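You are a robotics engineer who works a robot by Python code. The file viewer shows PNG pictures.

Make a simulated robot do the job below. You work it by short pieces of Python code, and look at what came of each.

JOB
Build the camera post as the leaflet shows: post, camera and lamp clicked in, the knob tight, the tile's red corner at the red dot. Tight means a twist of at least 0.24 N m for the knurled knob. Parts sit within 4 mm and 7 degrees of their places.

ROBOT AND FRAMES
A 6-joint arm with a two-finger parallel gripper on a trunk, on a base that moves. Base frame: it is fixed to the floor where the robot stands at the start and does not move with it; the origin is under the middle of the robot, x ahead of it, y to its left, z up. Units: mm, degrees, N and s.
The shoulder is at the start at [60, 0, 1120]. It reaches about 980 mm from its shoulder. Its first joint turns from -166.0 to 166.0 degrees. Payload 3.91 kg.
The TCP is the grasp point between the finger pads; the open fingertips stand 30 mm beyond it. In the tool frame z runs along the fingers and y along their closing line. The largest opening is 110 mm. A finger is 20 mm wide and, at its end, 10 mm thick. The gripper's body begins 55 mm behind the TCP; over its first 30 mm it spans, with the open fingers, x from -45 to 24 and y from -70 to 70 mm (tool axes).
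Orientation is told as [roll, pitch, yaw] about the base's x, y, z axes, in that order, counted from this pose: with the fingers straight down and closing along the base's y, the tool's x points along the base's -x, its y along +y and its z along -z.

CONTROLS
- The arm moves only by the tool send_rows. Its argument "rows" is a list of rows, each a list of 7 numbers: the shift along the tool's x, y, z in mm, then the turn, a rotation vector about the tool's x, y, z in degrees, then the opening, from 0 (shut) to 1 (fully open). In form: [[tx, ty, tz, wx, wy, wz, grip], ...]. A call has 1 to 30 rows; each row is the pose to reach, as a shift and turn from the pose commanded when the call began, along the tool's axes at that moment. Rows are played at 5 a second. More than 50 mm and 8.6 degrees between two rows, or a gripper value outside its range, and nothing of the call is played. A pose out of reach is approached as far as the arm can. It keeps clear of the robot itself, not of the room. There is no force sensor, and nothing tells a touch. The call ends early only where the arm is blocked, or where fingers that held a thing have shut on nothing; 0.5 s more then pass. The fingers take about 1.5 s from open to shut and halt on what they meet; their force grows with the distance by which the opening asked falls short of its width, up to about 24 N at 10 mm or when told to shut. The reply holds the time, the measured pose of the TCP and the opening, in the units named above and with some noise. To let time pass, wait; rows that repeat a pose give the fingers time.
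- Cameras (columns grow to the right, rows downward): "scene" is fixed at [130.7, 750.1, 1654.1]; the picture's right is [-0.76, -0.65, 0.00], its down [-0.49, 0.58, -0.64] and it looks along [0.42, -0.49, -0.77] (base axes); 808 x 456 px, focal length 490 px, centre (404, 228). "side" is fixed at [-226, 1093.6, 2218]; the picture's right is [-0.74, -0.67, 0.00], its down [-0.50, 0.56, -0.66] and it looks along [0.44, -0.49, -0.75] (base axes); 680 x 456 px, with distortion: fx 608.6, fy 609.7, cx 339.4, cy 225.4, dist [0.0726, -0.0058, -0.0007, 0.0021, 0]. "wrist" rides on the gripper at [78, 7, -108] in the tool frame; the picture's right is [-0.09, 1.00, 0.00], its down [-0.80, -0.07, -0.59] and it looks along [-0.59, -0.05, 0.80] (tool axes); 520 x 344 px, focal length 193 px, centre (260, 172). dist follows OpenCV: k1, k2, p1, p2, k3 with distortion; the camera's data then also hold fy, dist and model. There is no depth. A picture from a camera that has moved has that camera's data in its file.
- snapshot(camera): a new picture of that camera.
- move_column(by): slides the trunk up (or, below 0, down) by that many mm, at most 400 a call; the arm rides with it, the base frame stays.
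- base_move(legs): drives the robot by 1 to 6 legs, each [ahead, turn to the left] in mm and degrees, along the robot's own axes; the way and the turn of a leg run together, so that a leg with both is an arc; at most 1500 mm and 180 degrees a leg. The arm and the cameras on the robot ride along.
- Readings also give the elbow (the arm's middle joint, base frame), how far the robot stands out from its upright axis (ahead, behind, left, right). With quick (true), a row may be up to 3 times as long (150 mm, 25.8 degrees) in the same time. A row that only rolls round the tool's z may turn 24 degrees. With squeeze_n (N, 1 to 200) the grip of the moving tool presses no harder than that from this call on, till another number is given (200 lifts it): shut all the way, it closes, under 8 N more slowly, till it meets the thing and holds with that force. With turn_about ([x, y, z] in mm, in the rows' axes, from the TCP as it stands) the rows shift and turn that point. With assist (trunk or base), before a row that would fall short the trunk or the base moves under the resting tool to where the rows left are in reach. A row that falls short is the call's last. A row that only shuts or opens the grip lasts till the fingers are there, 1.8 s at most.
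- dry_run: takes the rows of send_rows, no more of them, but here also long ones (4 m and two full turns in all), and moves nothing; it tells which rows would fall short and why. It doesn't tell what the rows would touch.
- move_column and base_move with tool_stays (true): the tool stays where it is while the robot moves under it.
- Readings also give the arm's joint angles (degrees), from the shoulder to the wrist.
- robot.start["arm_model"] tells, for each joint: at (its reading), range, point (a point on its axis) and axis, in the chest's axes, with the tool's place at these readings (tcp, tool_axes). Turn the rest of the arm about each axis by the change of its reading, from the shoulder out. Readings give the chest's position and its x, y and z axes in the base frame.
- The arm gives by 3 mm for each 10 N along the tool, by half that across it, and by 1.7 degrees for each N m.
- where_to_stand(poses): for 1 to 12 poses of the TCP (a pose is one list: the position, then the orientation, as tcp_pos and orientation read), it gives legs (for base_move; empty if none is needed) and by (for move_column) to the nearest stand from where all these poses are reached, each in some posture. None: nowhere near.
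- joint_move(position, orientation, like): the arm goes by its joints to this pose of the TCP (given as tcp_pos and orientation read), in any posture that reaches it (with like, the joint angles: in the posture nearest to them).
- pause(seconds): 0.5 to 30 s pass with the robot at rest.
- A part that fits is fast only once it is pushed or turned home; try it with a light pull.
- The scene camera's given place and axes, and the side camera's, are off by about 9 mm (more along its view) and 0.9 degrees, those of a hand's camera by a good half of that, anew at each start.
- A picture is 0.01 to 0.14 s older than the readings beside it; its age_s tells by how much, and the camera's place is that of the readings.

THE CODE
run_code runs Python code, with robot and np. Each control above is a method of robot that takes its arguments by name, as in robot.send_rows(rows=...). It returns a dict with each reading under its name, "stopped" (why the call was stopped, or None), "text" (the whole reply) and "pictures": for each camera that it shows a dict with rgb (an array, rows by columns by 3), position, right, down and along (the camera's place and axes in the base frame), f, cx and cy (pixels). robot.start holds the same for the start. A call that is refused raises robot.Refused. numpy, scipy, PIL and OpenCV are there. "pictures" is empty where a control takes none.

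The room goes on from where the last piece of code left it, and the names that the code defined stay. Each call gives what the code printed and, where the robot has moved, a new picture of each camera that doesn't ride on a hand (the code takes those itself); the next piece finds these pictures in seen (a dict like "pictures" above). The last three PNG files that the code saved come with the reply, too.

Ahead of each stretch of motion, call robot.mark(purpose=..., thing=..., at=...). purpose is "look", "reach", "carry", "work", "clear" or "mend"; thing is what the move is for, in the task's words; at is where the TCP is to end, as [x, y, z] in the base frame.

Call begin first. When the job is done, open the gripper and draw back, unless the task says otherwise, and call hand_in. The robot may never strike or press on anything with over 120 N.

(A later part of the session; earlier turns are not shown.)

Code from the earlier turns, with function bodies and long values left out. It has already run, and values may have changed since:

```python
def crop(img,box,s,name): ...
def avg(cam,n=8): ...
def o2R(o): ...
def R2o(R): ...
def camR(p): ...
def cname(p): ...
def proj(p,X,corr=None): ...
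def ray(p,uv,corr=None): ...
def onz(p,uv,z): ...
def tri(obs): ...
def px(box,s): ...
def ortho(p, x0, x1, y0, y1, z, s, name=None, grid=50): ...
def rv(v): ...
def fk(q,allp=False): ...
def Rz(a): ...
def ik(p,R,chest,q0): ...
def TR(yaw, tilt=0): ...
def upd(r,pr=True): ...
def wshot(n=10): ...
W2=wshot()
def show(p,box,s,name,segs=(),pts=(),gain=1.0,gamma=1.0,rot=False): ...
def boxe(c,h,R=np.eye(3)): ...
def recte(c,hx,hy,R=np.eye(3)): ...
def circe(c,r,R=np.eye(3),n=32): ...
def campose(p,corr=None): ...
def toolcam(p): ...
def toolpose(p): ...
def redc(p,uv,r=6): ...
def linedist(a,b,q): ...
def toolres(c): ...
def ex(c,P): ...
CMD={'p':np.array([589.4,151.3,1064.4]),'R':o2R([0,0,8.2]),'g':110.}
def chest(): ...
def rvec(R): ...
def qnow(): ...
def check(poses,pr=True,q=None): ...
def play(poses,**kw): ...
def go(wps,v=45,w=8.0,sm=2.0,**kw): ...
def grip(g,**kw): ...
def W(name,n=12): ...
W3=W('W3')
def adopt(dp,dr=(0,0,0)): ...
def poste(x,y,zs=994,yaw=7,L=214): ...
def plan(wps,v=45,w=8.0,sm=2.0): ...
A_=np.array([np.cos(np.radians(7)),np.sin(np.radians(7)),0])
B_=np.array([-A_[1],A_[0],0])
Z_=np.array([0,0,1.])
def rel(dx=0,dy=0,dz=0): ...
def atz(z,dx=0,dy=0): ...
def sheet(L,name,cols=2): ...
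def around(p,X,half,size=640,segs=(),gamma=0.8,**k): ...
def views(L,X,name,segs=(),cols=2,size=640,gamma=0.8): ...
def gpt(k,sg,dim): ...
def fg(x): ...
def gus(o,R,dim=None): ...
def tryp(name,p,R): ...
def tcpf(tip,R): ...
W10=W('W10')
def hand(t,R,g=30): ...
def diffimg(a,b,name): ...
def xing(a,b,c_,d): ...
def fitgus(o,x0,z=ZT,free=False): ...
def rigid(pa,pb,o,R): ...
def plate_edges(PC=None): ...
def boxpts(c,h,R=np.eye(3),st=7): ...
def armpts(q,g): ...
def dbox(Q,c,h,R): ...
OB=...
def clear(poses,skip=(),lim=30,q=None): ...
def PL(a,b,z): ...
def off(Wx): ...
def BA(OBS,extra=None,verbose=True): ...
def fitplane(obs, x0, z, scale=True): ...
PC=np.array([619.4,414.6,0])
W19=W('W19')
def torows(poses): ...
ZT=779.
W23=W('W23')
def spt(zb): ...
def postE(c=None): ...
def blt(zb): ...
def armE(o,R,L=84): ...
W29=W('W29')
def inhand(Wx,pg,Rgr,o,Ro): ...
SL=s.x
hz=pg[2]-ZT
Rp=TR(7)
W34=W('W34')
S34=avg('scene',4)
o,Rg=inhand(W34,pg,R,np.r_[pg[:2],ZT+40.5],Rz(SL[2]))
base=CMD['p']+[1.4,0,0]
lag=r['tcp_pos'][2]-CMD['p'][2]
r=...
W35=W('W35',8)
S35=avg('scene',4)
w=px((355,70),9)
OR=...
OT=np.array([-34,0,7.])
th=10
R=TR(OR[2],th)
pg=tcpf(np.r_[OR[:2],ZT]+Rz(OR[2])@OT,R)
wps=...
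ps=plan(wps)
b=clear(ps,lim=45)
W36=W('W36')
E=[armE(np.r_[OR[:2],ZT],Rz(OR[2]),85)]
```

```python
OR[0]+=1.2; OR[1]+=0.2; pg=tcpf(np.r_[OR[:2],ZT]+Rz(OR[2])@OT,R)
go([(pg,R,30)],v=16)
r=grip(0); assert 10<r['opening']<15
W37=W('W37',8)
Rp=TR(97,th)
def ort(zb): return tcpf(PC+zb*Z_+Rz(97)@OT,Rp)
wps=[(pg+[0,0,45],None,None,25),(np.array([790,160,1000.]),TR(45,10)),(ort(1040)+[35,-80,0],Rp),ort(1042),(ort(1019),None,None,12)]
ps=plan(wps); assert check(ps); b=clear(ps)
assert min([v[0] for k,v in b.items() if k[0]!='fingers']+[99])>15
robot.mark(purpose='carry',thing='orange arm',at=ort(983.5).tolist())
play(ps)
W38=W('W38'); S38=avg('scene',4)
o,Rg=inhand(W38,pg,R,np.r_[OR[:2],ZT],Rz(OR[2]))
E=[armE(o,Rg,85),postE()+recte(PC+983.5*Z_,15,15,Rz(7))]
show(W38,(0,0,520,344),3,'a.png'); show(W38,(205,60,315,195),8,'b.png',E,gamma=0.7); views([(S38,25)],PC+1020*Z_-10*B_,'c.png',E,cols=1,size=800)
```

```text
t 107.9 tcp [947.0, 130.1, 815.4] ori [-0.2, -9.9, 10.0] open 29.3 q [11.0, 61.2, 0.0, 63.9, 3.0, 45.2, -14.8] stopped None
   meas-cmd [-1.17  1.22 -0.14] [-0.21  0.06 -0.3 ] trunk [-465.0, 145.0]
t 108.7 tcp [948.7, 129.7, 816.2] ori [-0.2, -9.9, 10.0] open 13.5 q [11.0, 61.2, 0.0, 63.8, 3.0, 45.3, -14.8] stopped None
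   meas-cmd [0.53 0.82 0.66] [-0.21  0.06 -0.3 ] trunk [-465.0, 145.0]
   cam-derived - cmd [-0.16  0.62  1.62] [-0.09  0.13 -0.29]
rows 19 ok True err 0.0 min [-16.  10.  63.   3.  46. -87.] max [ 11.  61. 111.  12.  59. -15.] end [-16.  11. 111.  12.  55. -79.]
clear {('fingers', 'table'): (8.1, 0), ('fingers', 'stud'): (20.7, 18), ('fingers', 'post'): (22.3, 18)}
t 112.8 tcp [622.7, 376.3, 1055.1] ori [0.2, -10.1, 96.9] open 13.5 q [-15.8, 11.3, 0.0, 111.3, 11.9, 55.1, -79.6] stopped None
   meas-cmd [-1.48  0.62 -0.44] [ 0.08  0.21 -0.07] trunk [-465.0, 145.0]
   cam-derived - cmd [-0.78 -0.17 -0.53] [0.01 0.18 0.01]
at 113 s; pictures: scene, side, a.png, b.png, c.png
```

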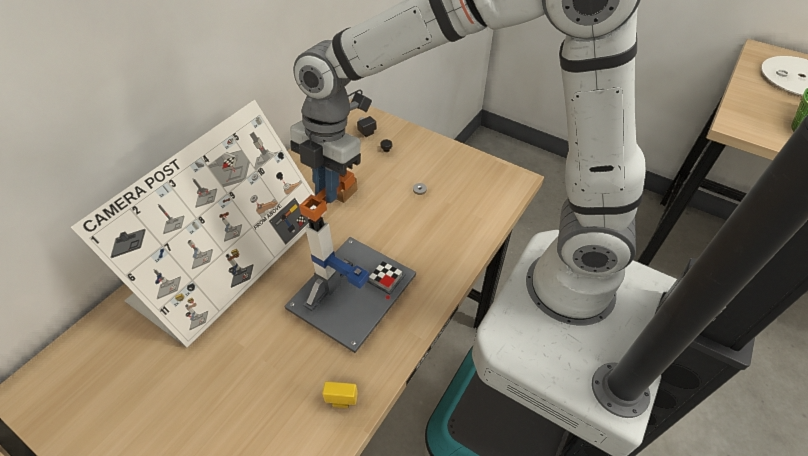

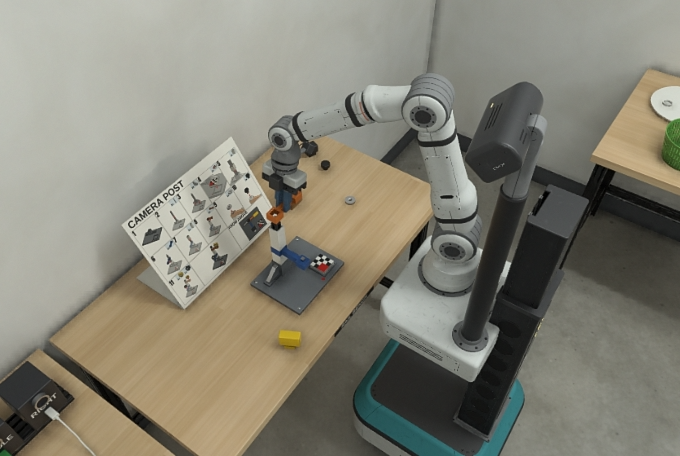

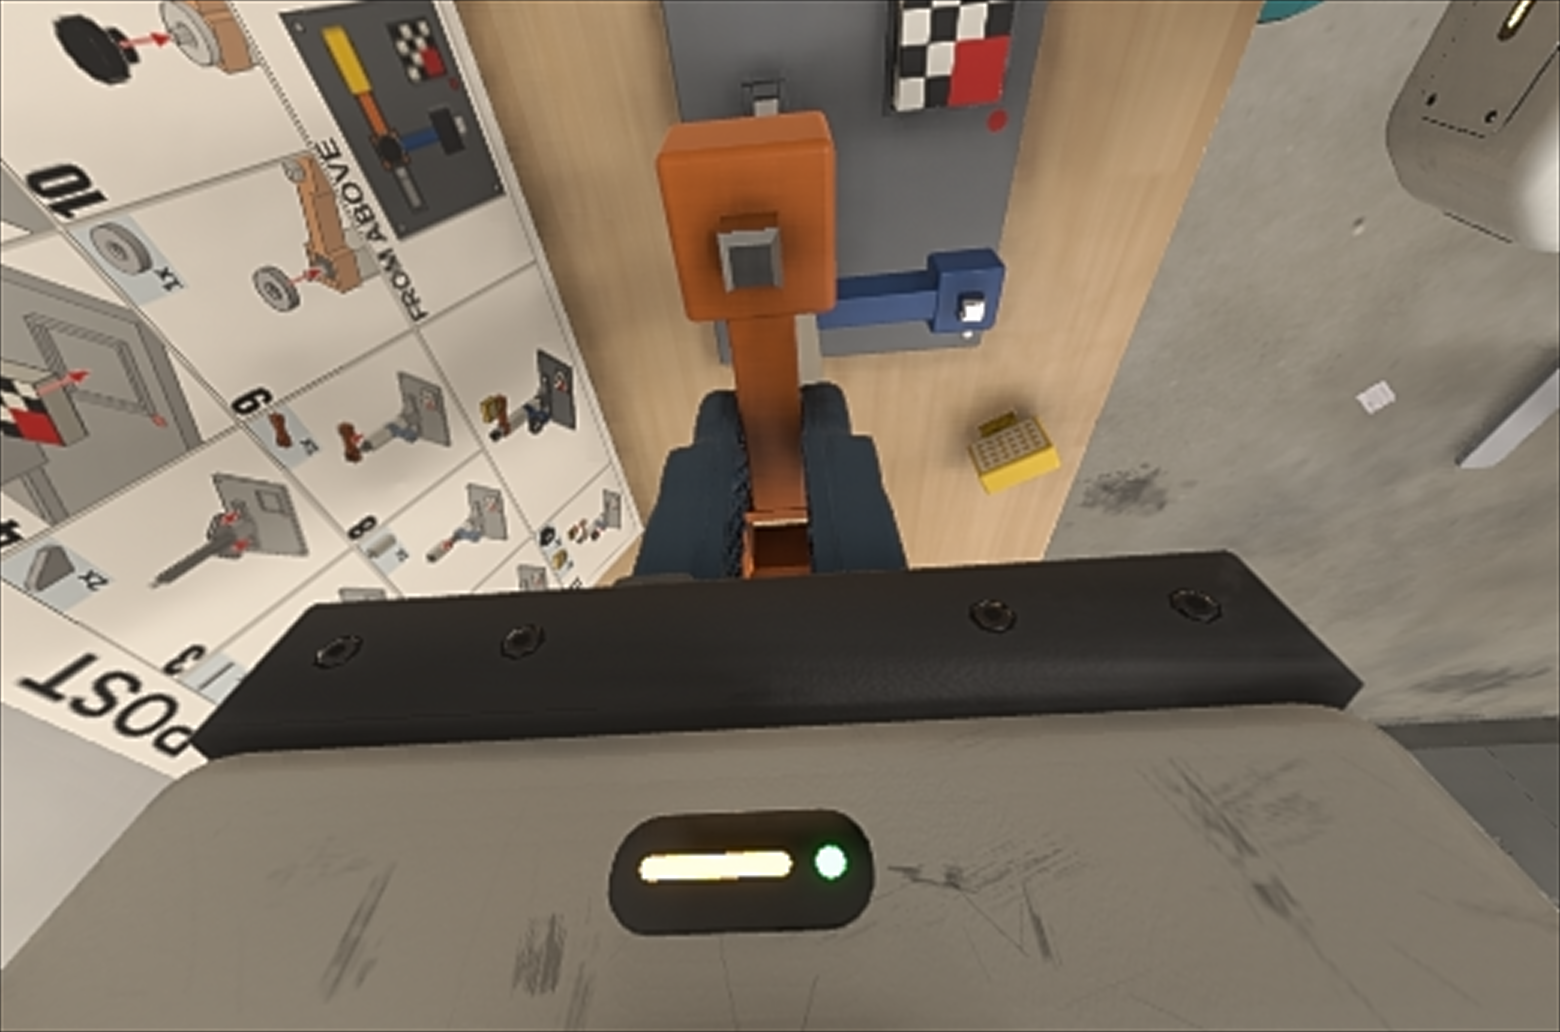

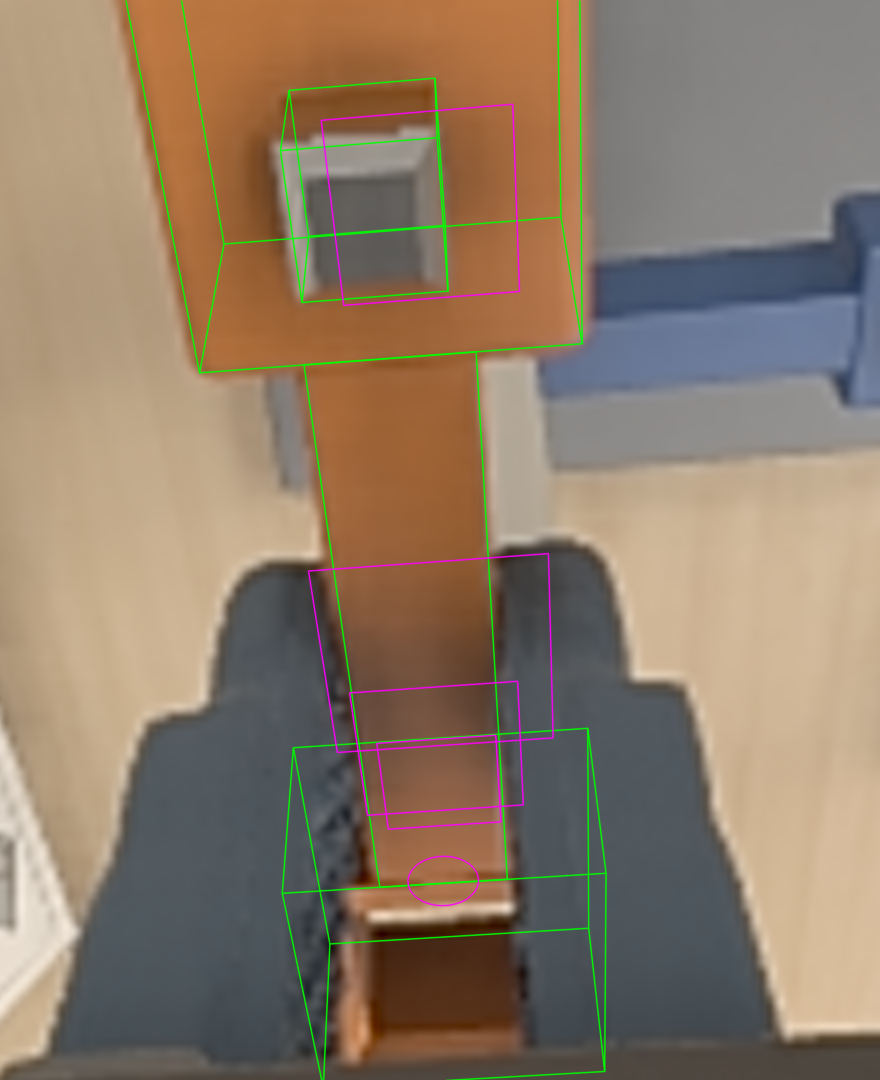

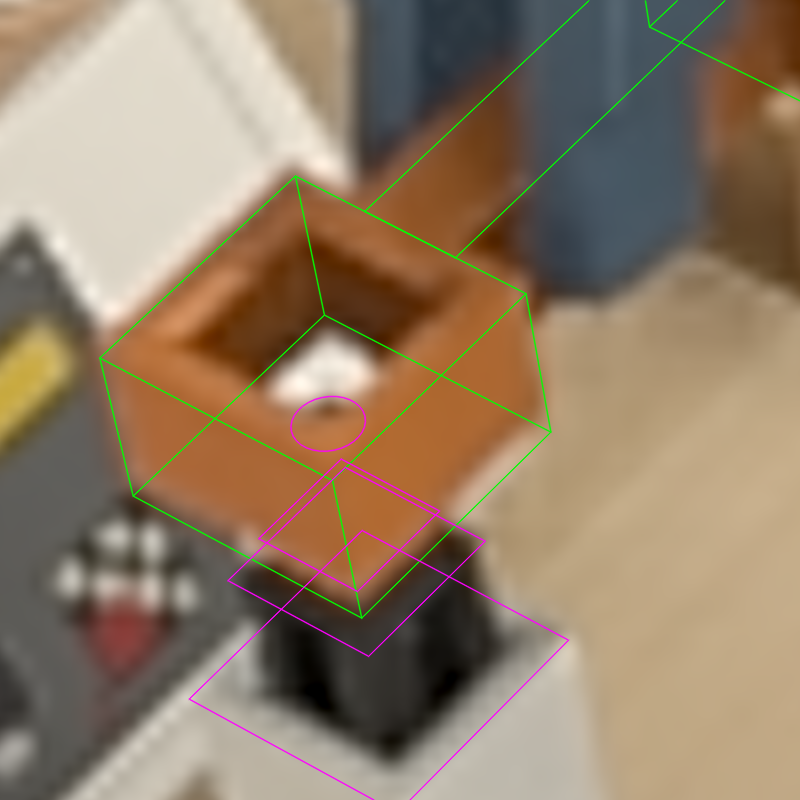

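```python
base=CMD['p']+[0.4,-0.3,0]
r=go([base-6*Z_,base-35.5*Z_],v=9)
W39=W('W39',8); S39=avg('scene',4)
E=[armE(PC+983.5*Z_,Rz(97),85),postE()]
show(W39,(180,30,340,195),6,'a.png',gamma=0.7); views([(S39,25)],PC+1000*Z_-10*B_,'c.png',E,cols=1,size=800)
WA=np.array([657.4,65.1,0])
E=[circe(WA+787*Z_,16)+circe(WA+779*Z_,16)+circe(WA+787*Z_,5.7)]
views([(W19,30),(W29,20),(W10,25),(S39,12)],WA+784*Z_,'b.png',E,gamma=1)
```

```text
t 114.3 tcp [625.1, 375.1, 1021.9] ori [0.0, -10.0, 96.9] open 13.5 q [-15.9, 13.7, 0.0, 114.0, 12.5, 50.1, -80.9] stopped None
   meas-cmd [ 0.52 -0.28  1.86] [ 0.   0.  -0.1] trunk [-465.0, 145.0]
   cam-derived - cmd [-0.17 -0.03  2.21] [-0.02  0.07  0.11]
at 114 s; pictures: scene, side, a.png, c.png, b.png
```

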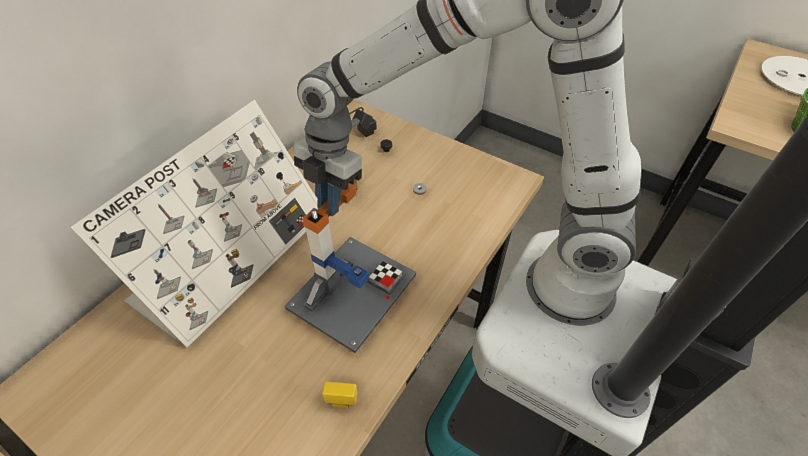

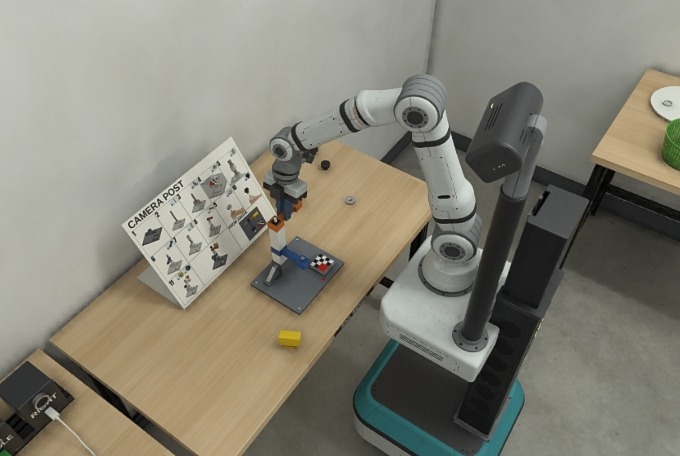

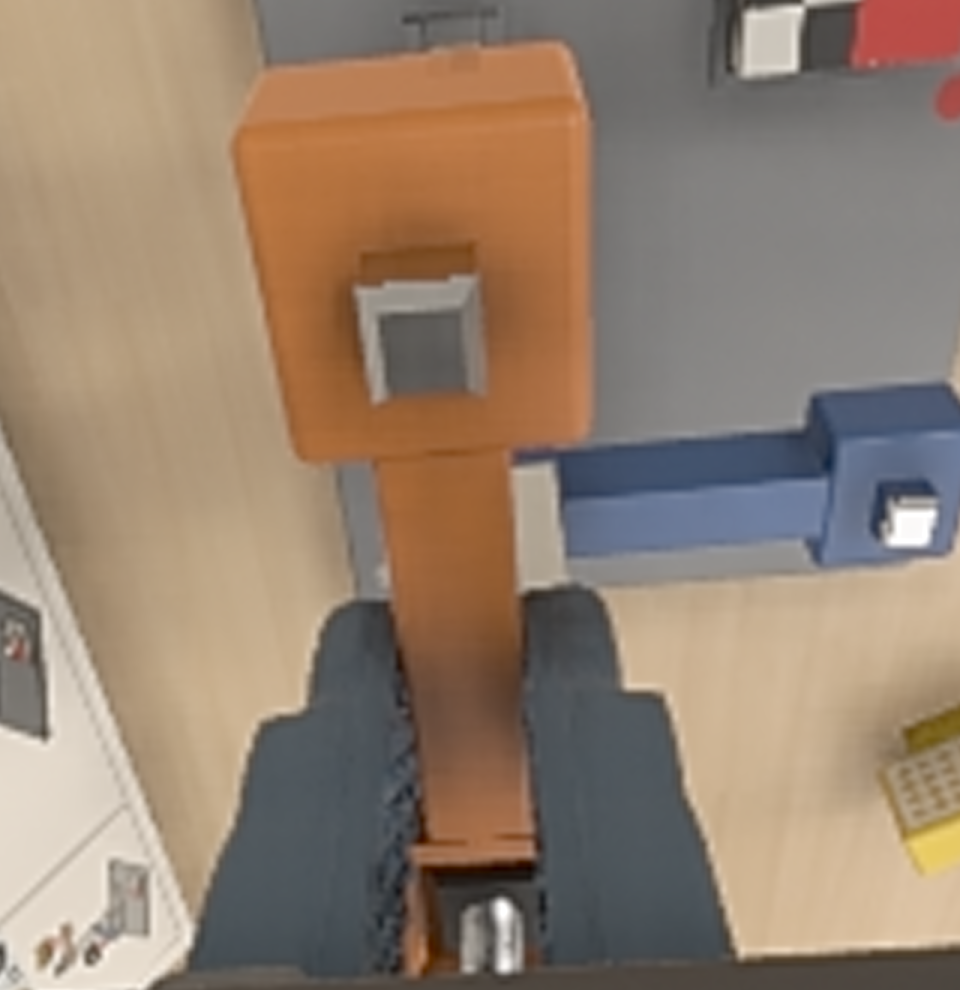

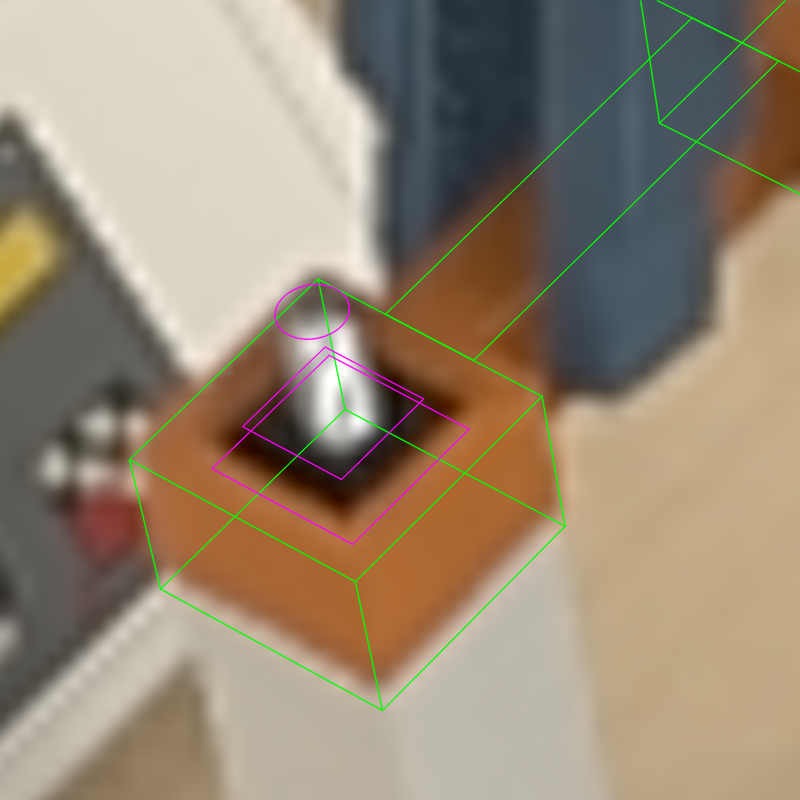

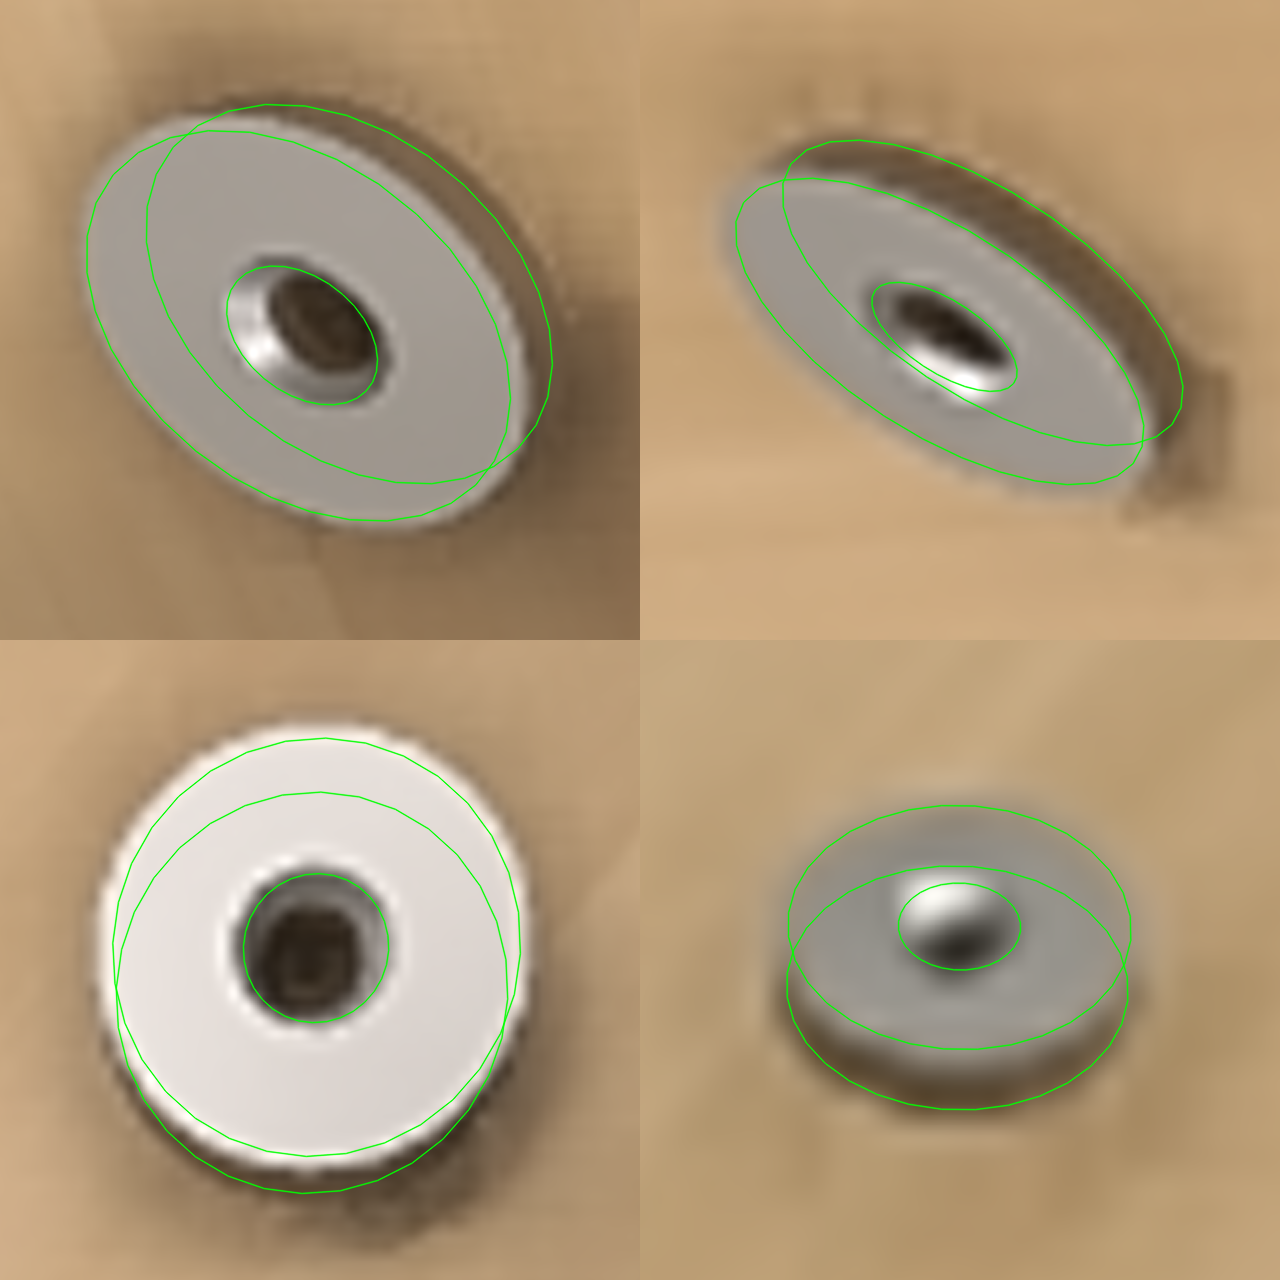

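```python
OB['orange']=(PL(0,-41,995.5),[16,57,11],Rz(7)); OB['orpeg']=(PL(0,-85,1011.5),[5,5,5],Rz(7))
R=TR(90); pg=WA+811.3*Z_
wps=[(rel(1,-6,46),None,30,25),(PL(0,-150,1060),TR(95,5),44),(pg+[-2,15,80],R,54),(pg+[0,0,28],R,54,25)]
CMD['g']=30; ps=plan(wps); assert check(ps); b=clear(ps)
assert min([v[0] for k,v in b.items() if k[0]!='fingers']+[99])>15
robot.mark(purpose='clear',thing='orange arm',at=rel(1,-6,46).tolist())
play([(CMD['p']+1.5*Z_,CMD['R'],30)])
robot.mark(purpose='reach',thing='washer',at=pg.tolist())
go(wps)
W40=W('W40'); S40=avg('scene',4)
E=[circe(WA+787*Z_,17)+circe(WA+780*Z_,17)+circe(WA+787*Z_,6.2)]
show(W40,(0,0,520,344),3,'a.png'); show(W40,(210,80,310,170),10,'b.png',E,gamma=1)
views([(S40,40)],PC+1000*Z_-30*B_,'c.png',[armE(PC+984.6*Z_,Rz(97),85),postE()],cols=1,size=800)
```

```text
rows 14 ok True err 0.0 min [ -16.    9.  112.   -0.   27. -102.] max [ 20.  32. 121.  12.  57. -80.] end [  20.   32.  121.   -0.   27. -102.]
clear {('fingers', 'post'): (9.4, 0), ('fingers', 'stud'): (24.9, 0), ('fingers', 'orange'): (-1.5, 1), ('fingers', 'orpeg'): (18.8, 3), ('fingers', 'table'): (29.3, 13)}
t 115.2 tcp [625.0, 375.0, 1022.2] ori [0.0, -10.0, 96.9] open 30.6 q [-15.9, 13.7, 0.0, 113.9, 12.5, 50.1, -80.8] stopped None
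   meas-cmd [ 0.42 -0.38  0.66] [ 0.   0.  -0.1] trunk [-465.0, 145.0]
t 118.3 tcp [657.1, 65.3, 840.1] ori [-0.1, -0.3, 90.0] open 52.9 q [20.3, 32.4, 0.0, 120.7, 0.4, 26.8, -102.5] stopped None
   meas-cmd [-0.3  0.2  0.8] [ 0.3 -0.1 -0. ] trunk [-465.0, 145.0]
   cam-derived - cmd [ 0.55 -1.23 -1.22] [ 0.2  -0.08 -0.  ]
at 118 s; pictures: scene, side, a.png, b.png, c.png
```

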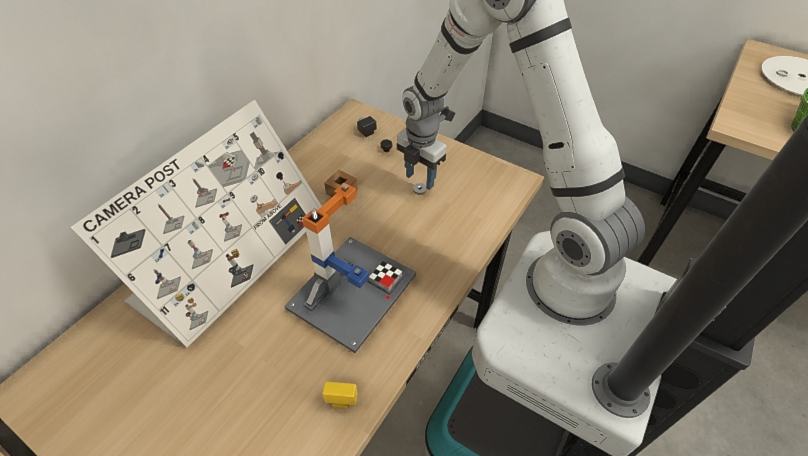

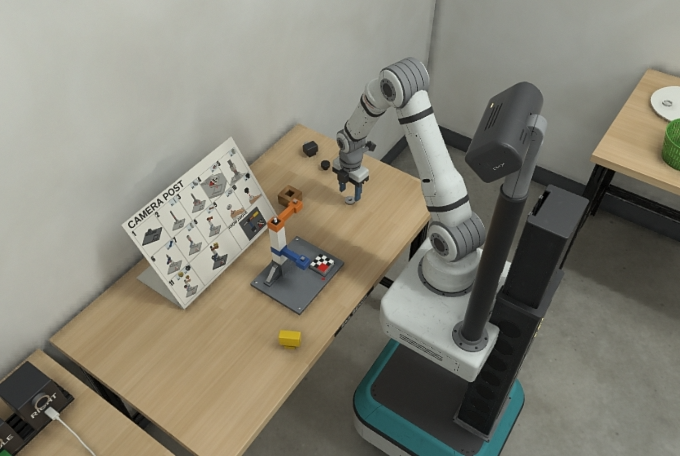

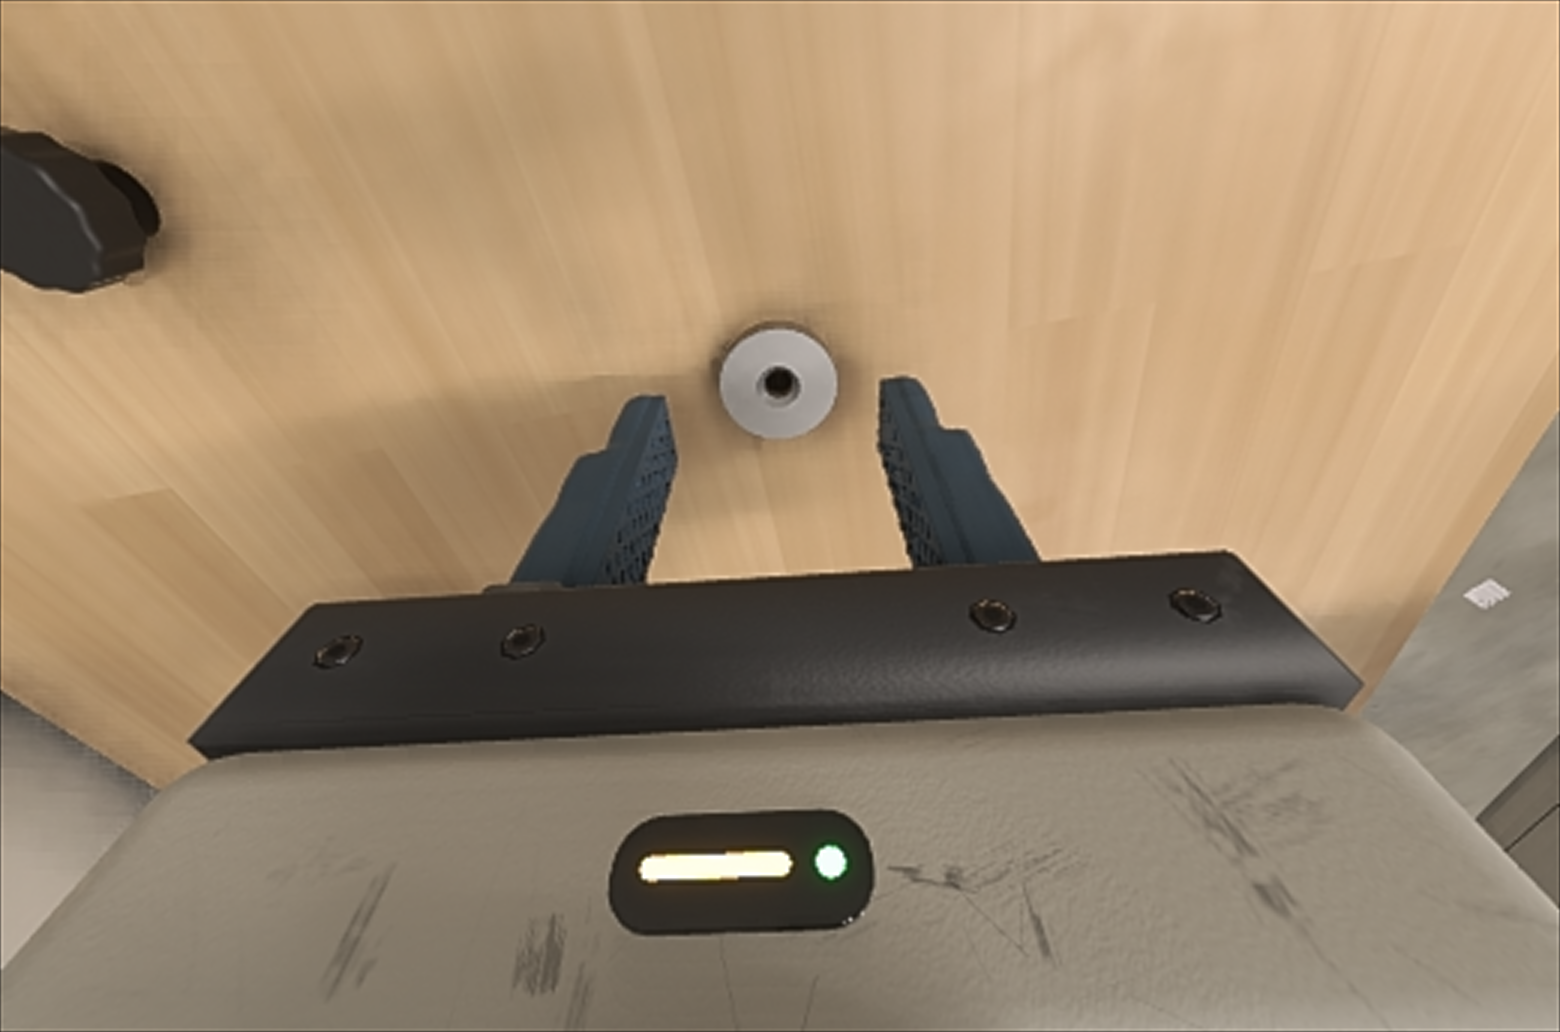

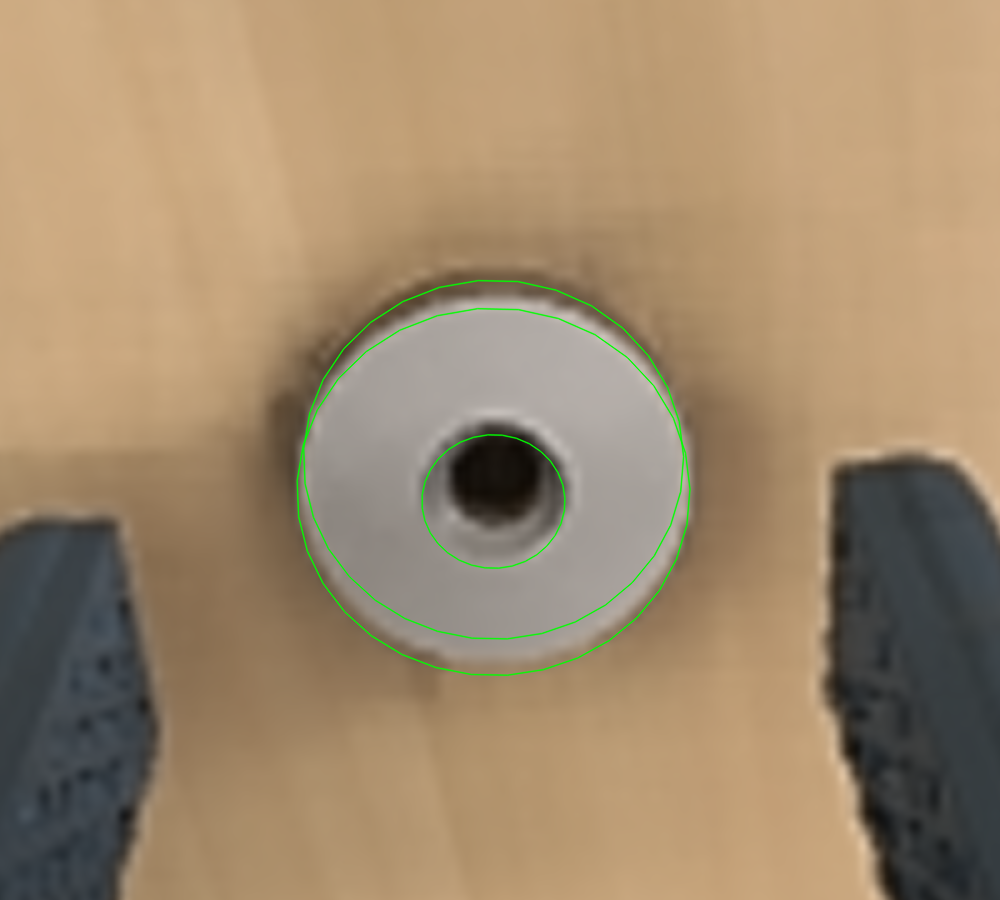

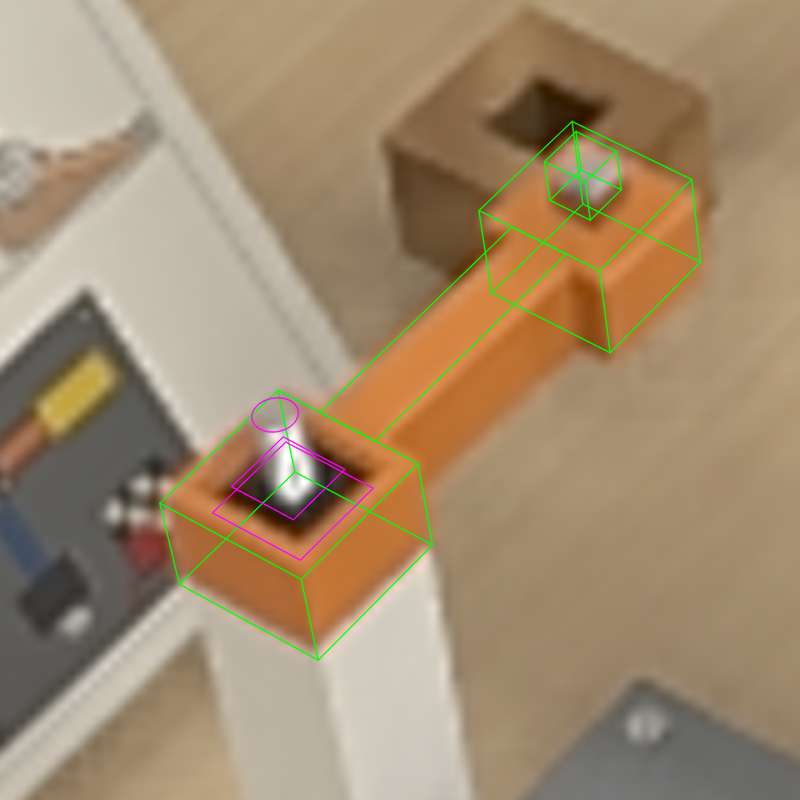

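```python
go([(pg+[0,0,0.2],R,48)],v=12)
r=grip(0); assert 31<r['opening']<36
W41=W('W41',8)
Rp=TR(97)
wps=[(pg+[0,0,45],None,None,25),(PL(0,-180,1062),Rp),(PL(0,-42,1066),None,None,35)]
ps=plan(wps); assert check(ps); b=clear(ps)
robot.mark(purpose='carry',thing='washer',at=PL(0,0,1038.5).tolist())
play(ps)
W42=W('W42'); S42=avg('scene',4)
o,Rg=inhand(W42,pg,R,WA+787*Z_,np.eye(3))
E=[circe(o,17)+circe(o,6.2),postE()[:-4]+recte(PC+1006.6*Z_,16,16,Rz(7))]
show(W42,(0,0,520,344),3,'a.png'); show(W42,(215,100,305,190),12,'b.png',E,gamma=0.8)
```

```text
t 119.6 tcp [656.6, 64.7, 811.9] ori [0.0, -0.3, 90.0] open 48.6 q [20.2, 36.0, 0.0, 120.7, 0.4, 23.3, -102.5] stopped None
   meas-cmd [-0.8 -0.4  0.4] [ 0.3 -0.   0. ] trunk [-465.0, 145.0]
t 120.6 tcp [656.9, 64.8, 811.8] ori [0.0, -0.2, 90.0] open 32.4 q [20.2, 36.0, 0.0, 120.6, 0.4, 23.3, -102.4] stopped None
   meas-cmd [-0.5 -0.3  0.3] [ 0.2 -0.   0. ] trunk [-465.0, 145.0]
   cam-derived - cmd [-0.13 -0.66  1.36] [ 0.18 -0.15  0.01]
rows 14 ok True err 0.0 min [ -20.    9.  108.   -0.   24. -102.] max [ 20.  35. 121.   0.  60. -69.] end [-20.  12. 108.   0.  60. -69.]
clear {('fingers', 'table'): (4.9, 0), ('fingers', 'orange'): (27.6, 10), ('fingers', 'orpeg'): (18.1, 11)}
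t 123.8 tcp [624.8, 373.3, 1065.7] ori [-0.1, 0.2, 96.7] open 32.4 q [-20.0, 11.8, 0.0, 108.3, -0.3, 59.8, -68.6] stopped None
   meas-cmd [ 0.28  0.39 -0.3 ] [-0.19 -0.12 -0.3 ] trunk [-465.0, 145.0]
   cam-derived - cmd [ 0.83 -0.96  0.35] [-0.32 -0.2  -0.18]
at 124 s; pictures: scene, side, a.png, b.png
```

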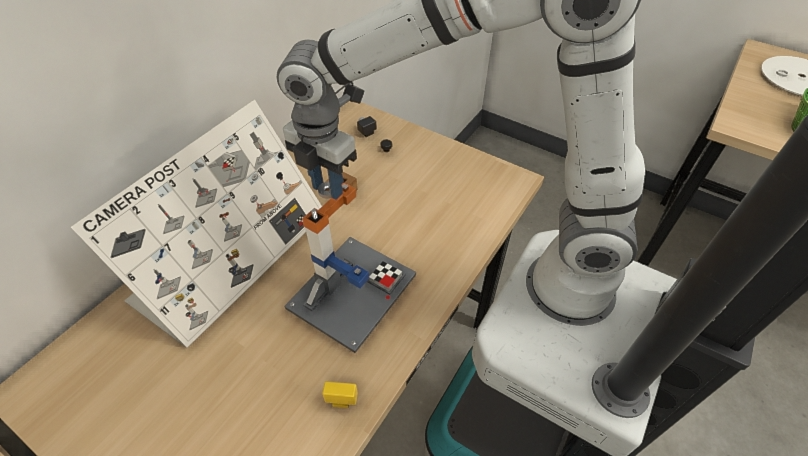

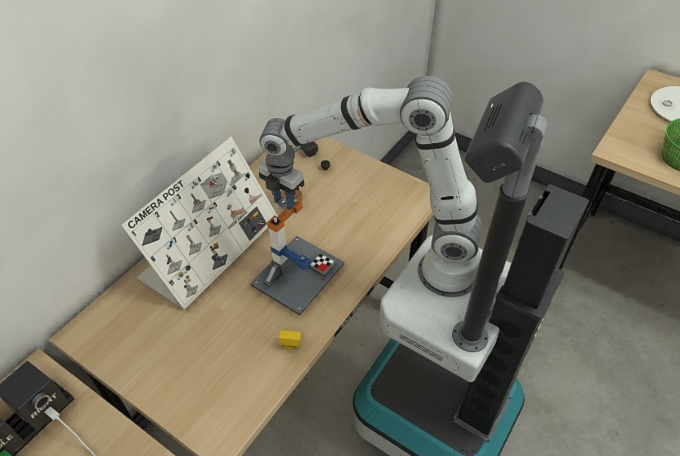

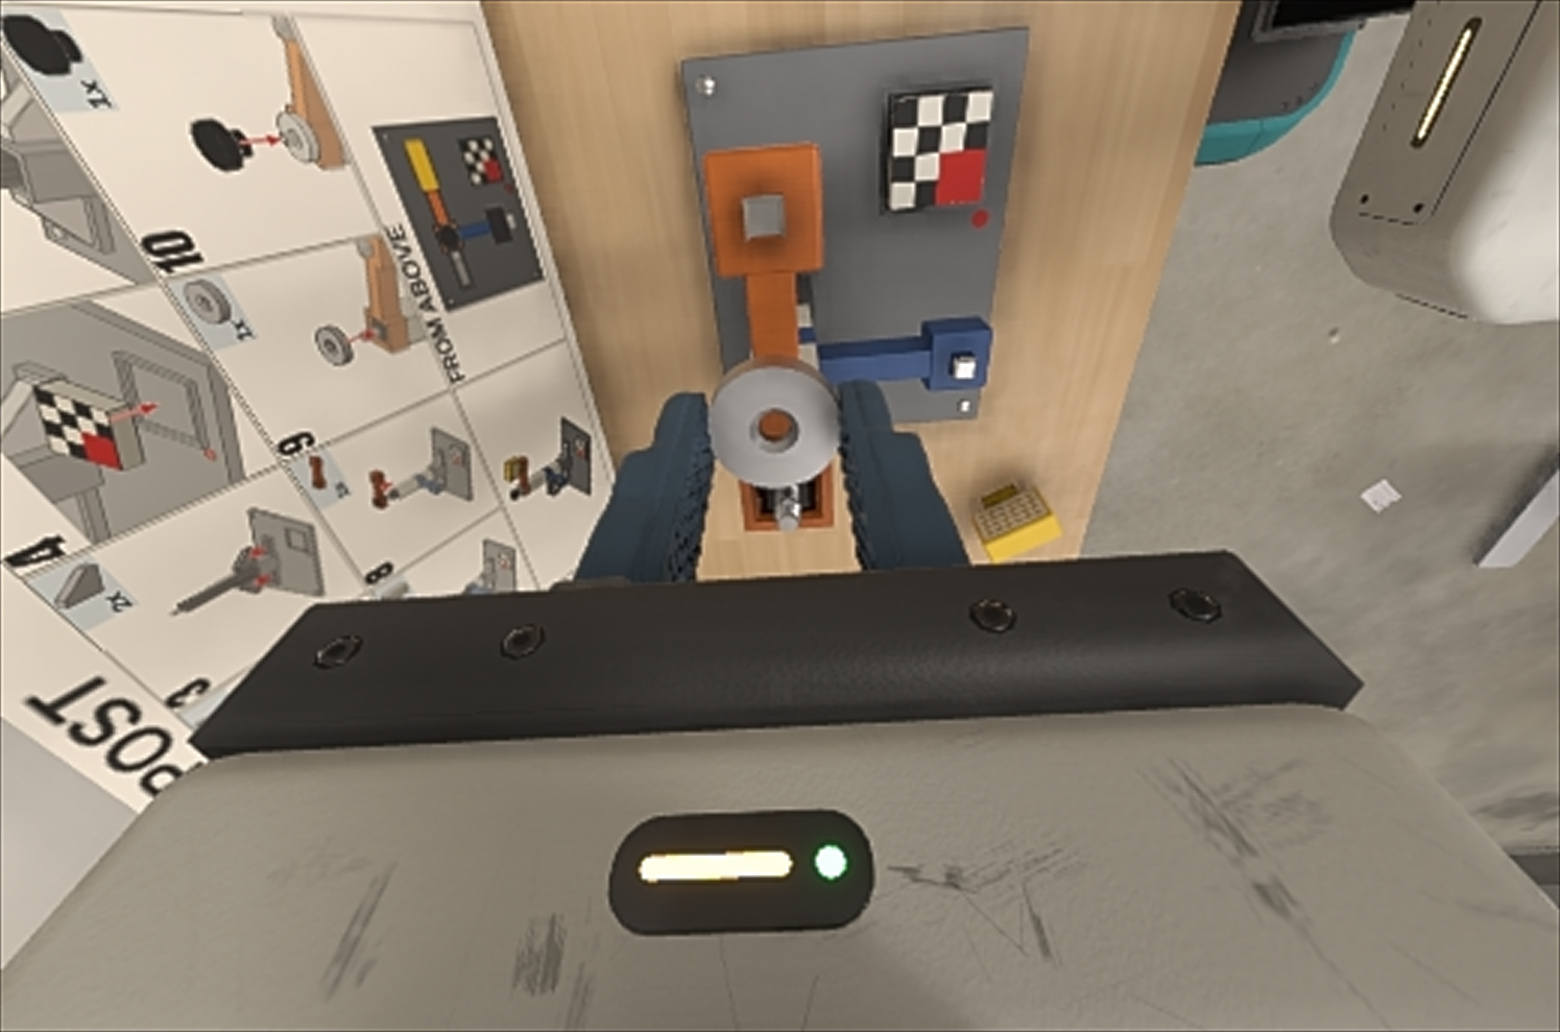

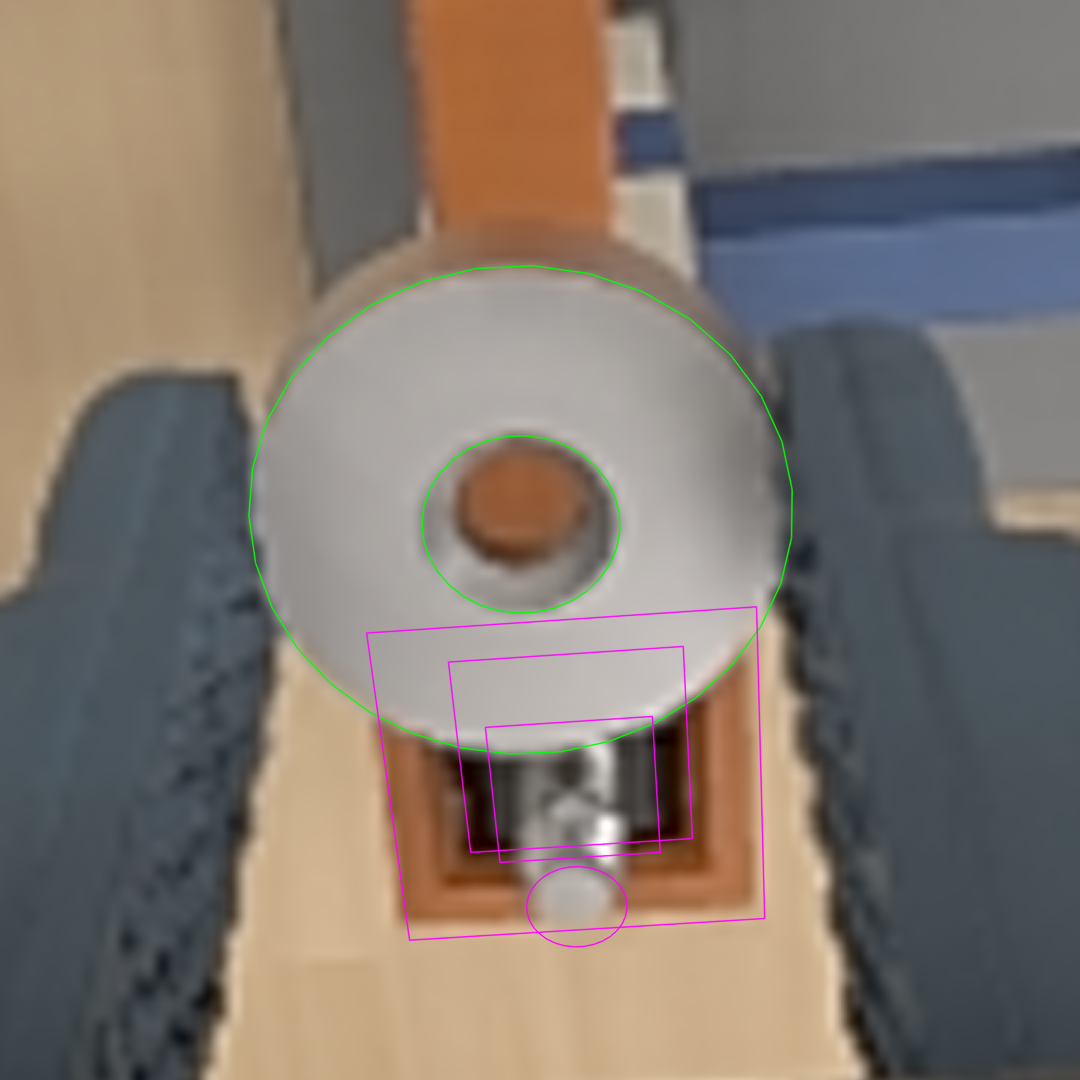

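```python
w=px((215,100),12)
st=onz(W42,w(574,899),1024.5); wc_=onz(W42,w(518,526),o[2]); d=st-wc_; d[2]=0; print(st,wc_,d)
base=CMD['p']+d
go([base-2*Z_,(base-8*Z_,None,None,6)],v=20)
W43=W('W43'); S43=avg('scene',4)
o,Rg=inhand(W43,pg,R,WA+787*Z_,np.eye(3))
E=[circe(o,17)+circe(o,6.2)+circe([o[0],o[1],1024.5],3.3)+recte([o[0],o[1],1006.6],16,16,Rz(7)),circe(PC+1024.5*Z_,3.3)]
show(W43,(225,100,295,170),15,'b.png',E,gamma=0.8); views([(S43,20)],PC+1020*Z_,'c.png',E,cols=1,size=700)
```

```text
[ 619.67  413.79 1024.5 ] [ 625.63  371.79 1042.05] [-5.96 42.01  0.  ]
t 125.3 tcp [616.9, 416.8, 1057.4] ori [-0.1, 0.2, 96.7] open 32.4 q [-25.0, 14.3, 0.0, 106.2, -0.3, 59.4, -63.6] stopped None
   meas-cmd [-1.66  1.88 -0.6 ] [-0.19 -0.12 -0.3 ] trunk [-465.0, 145.0]
   cam-derived - cmd [-0.49 -0.04  0.56] [-0.1  -0.14 -0.13]
at 125 s; pictures: scene, side, b.png, c.png
```

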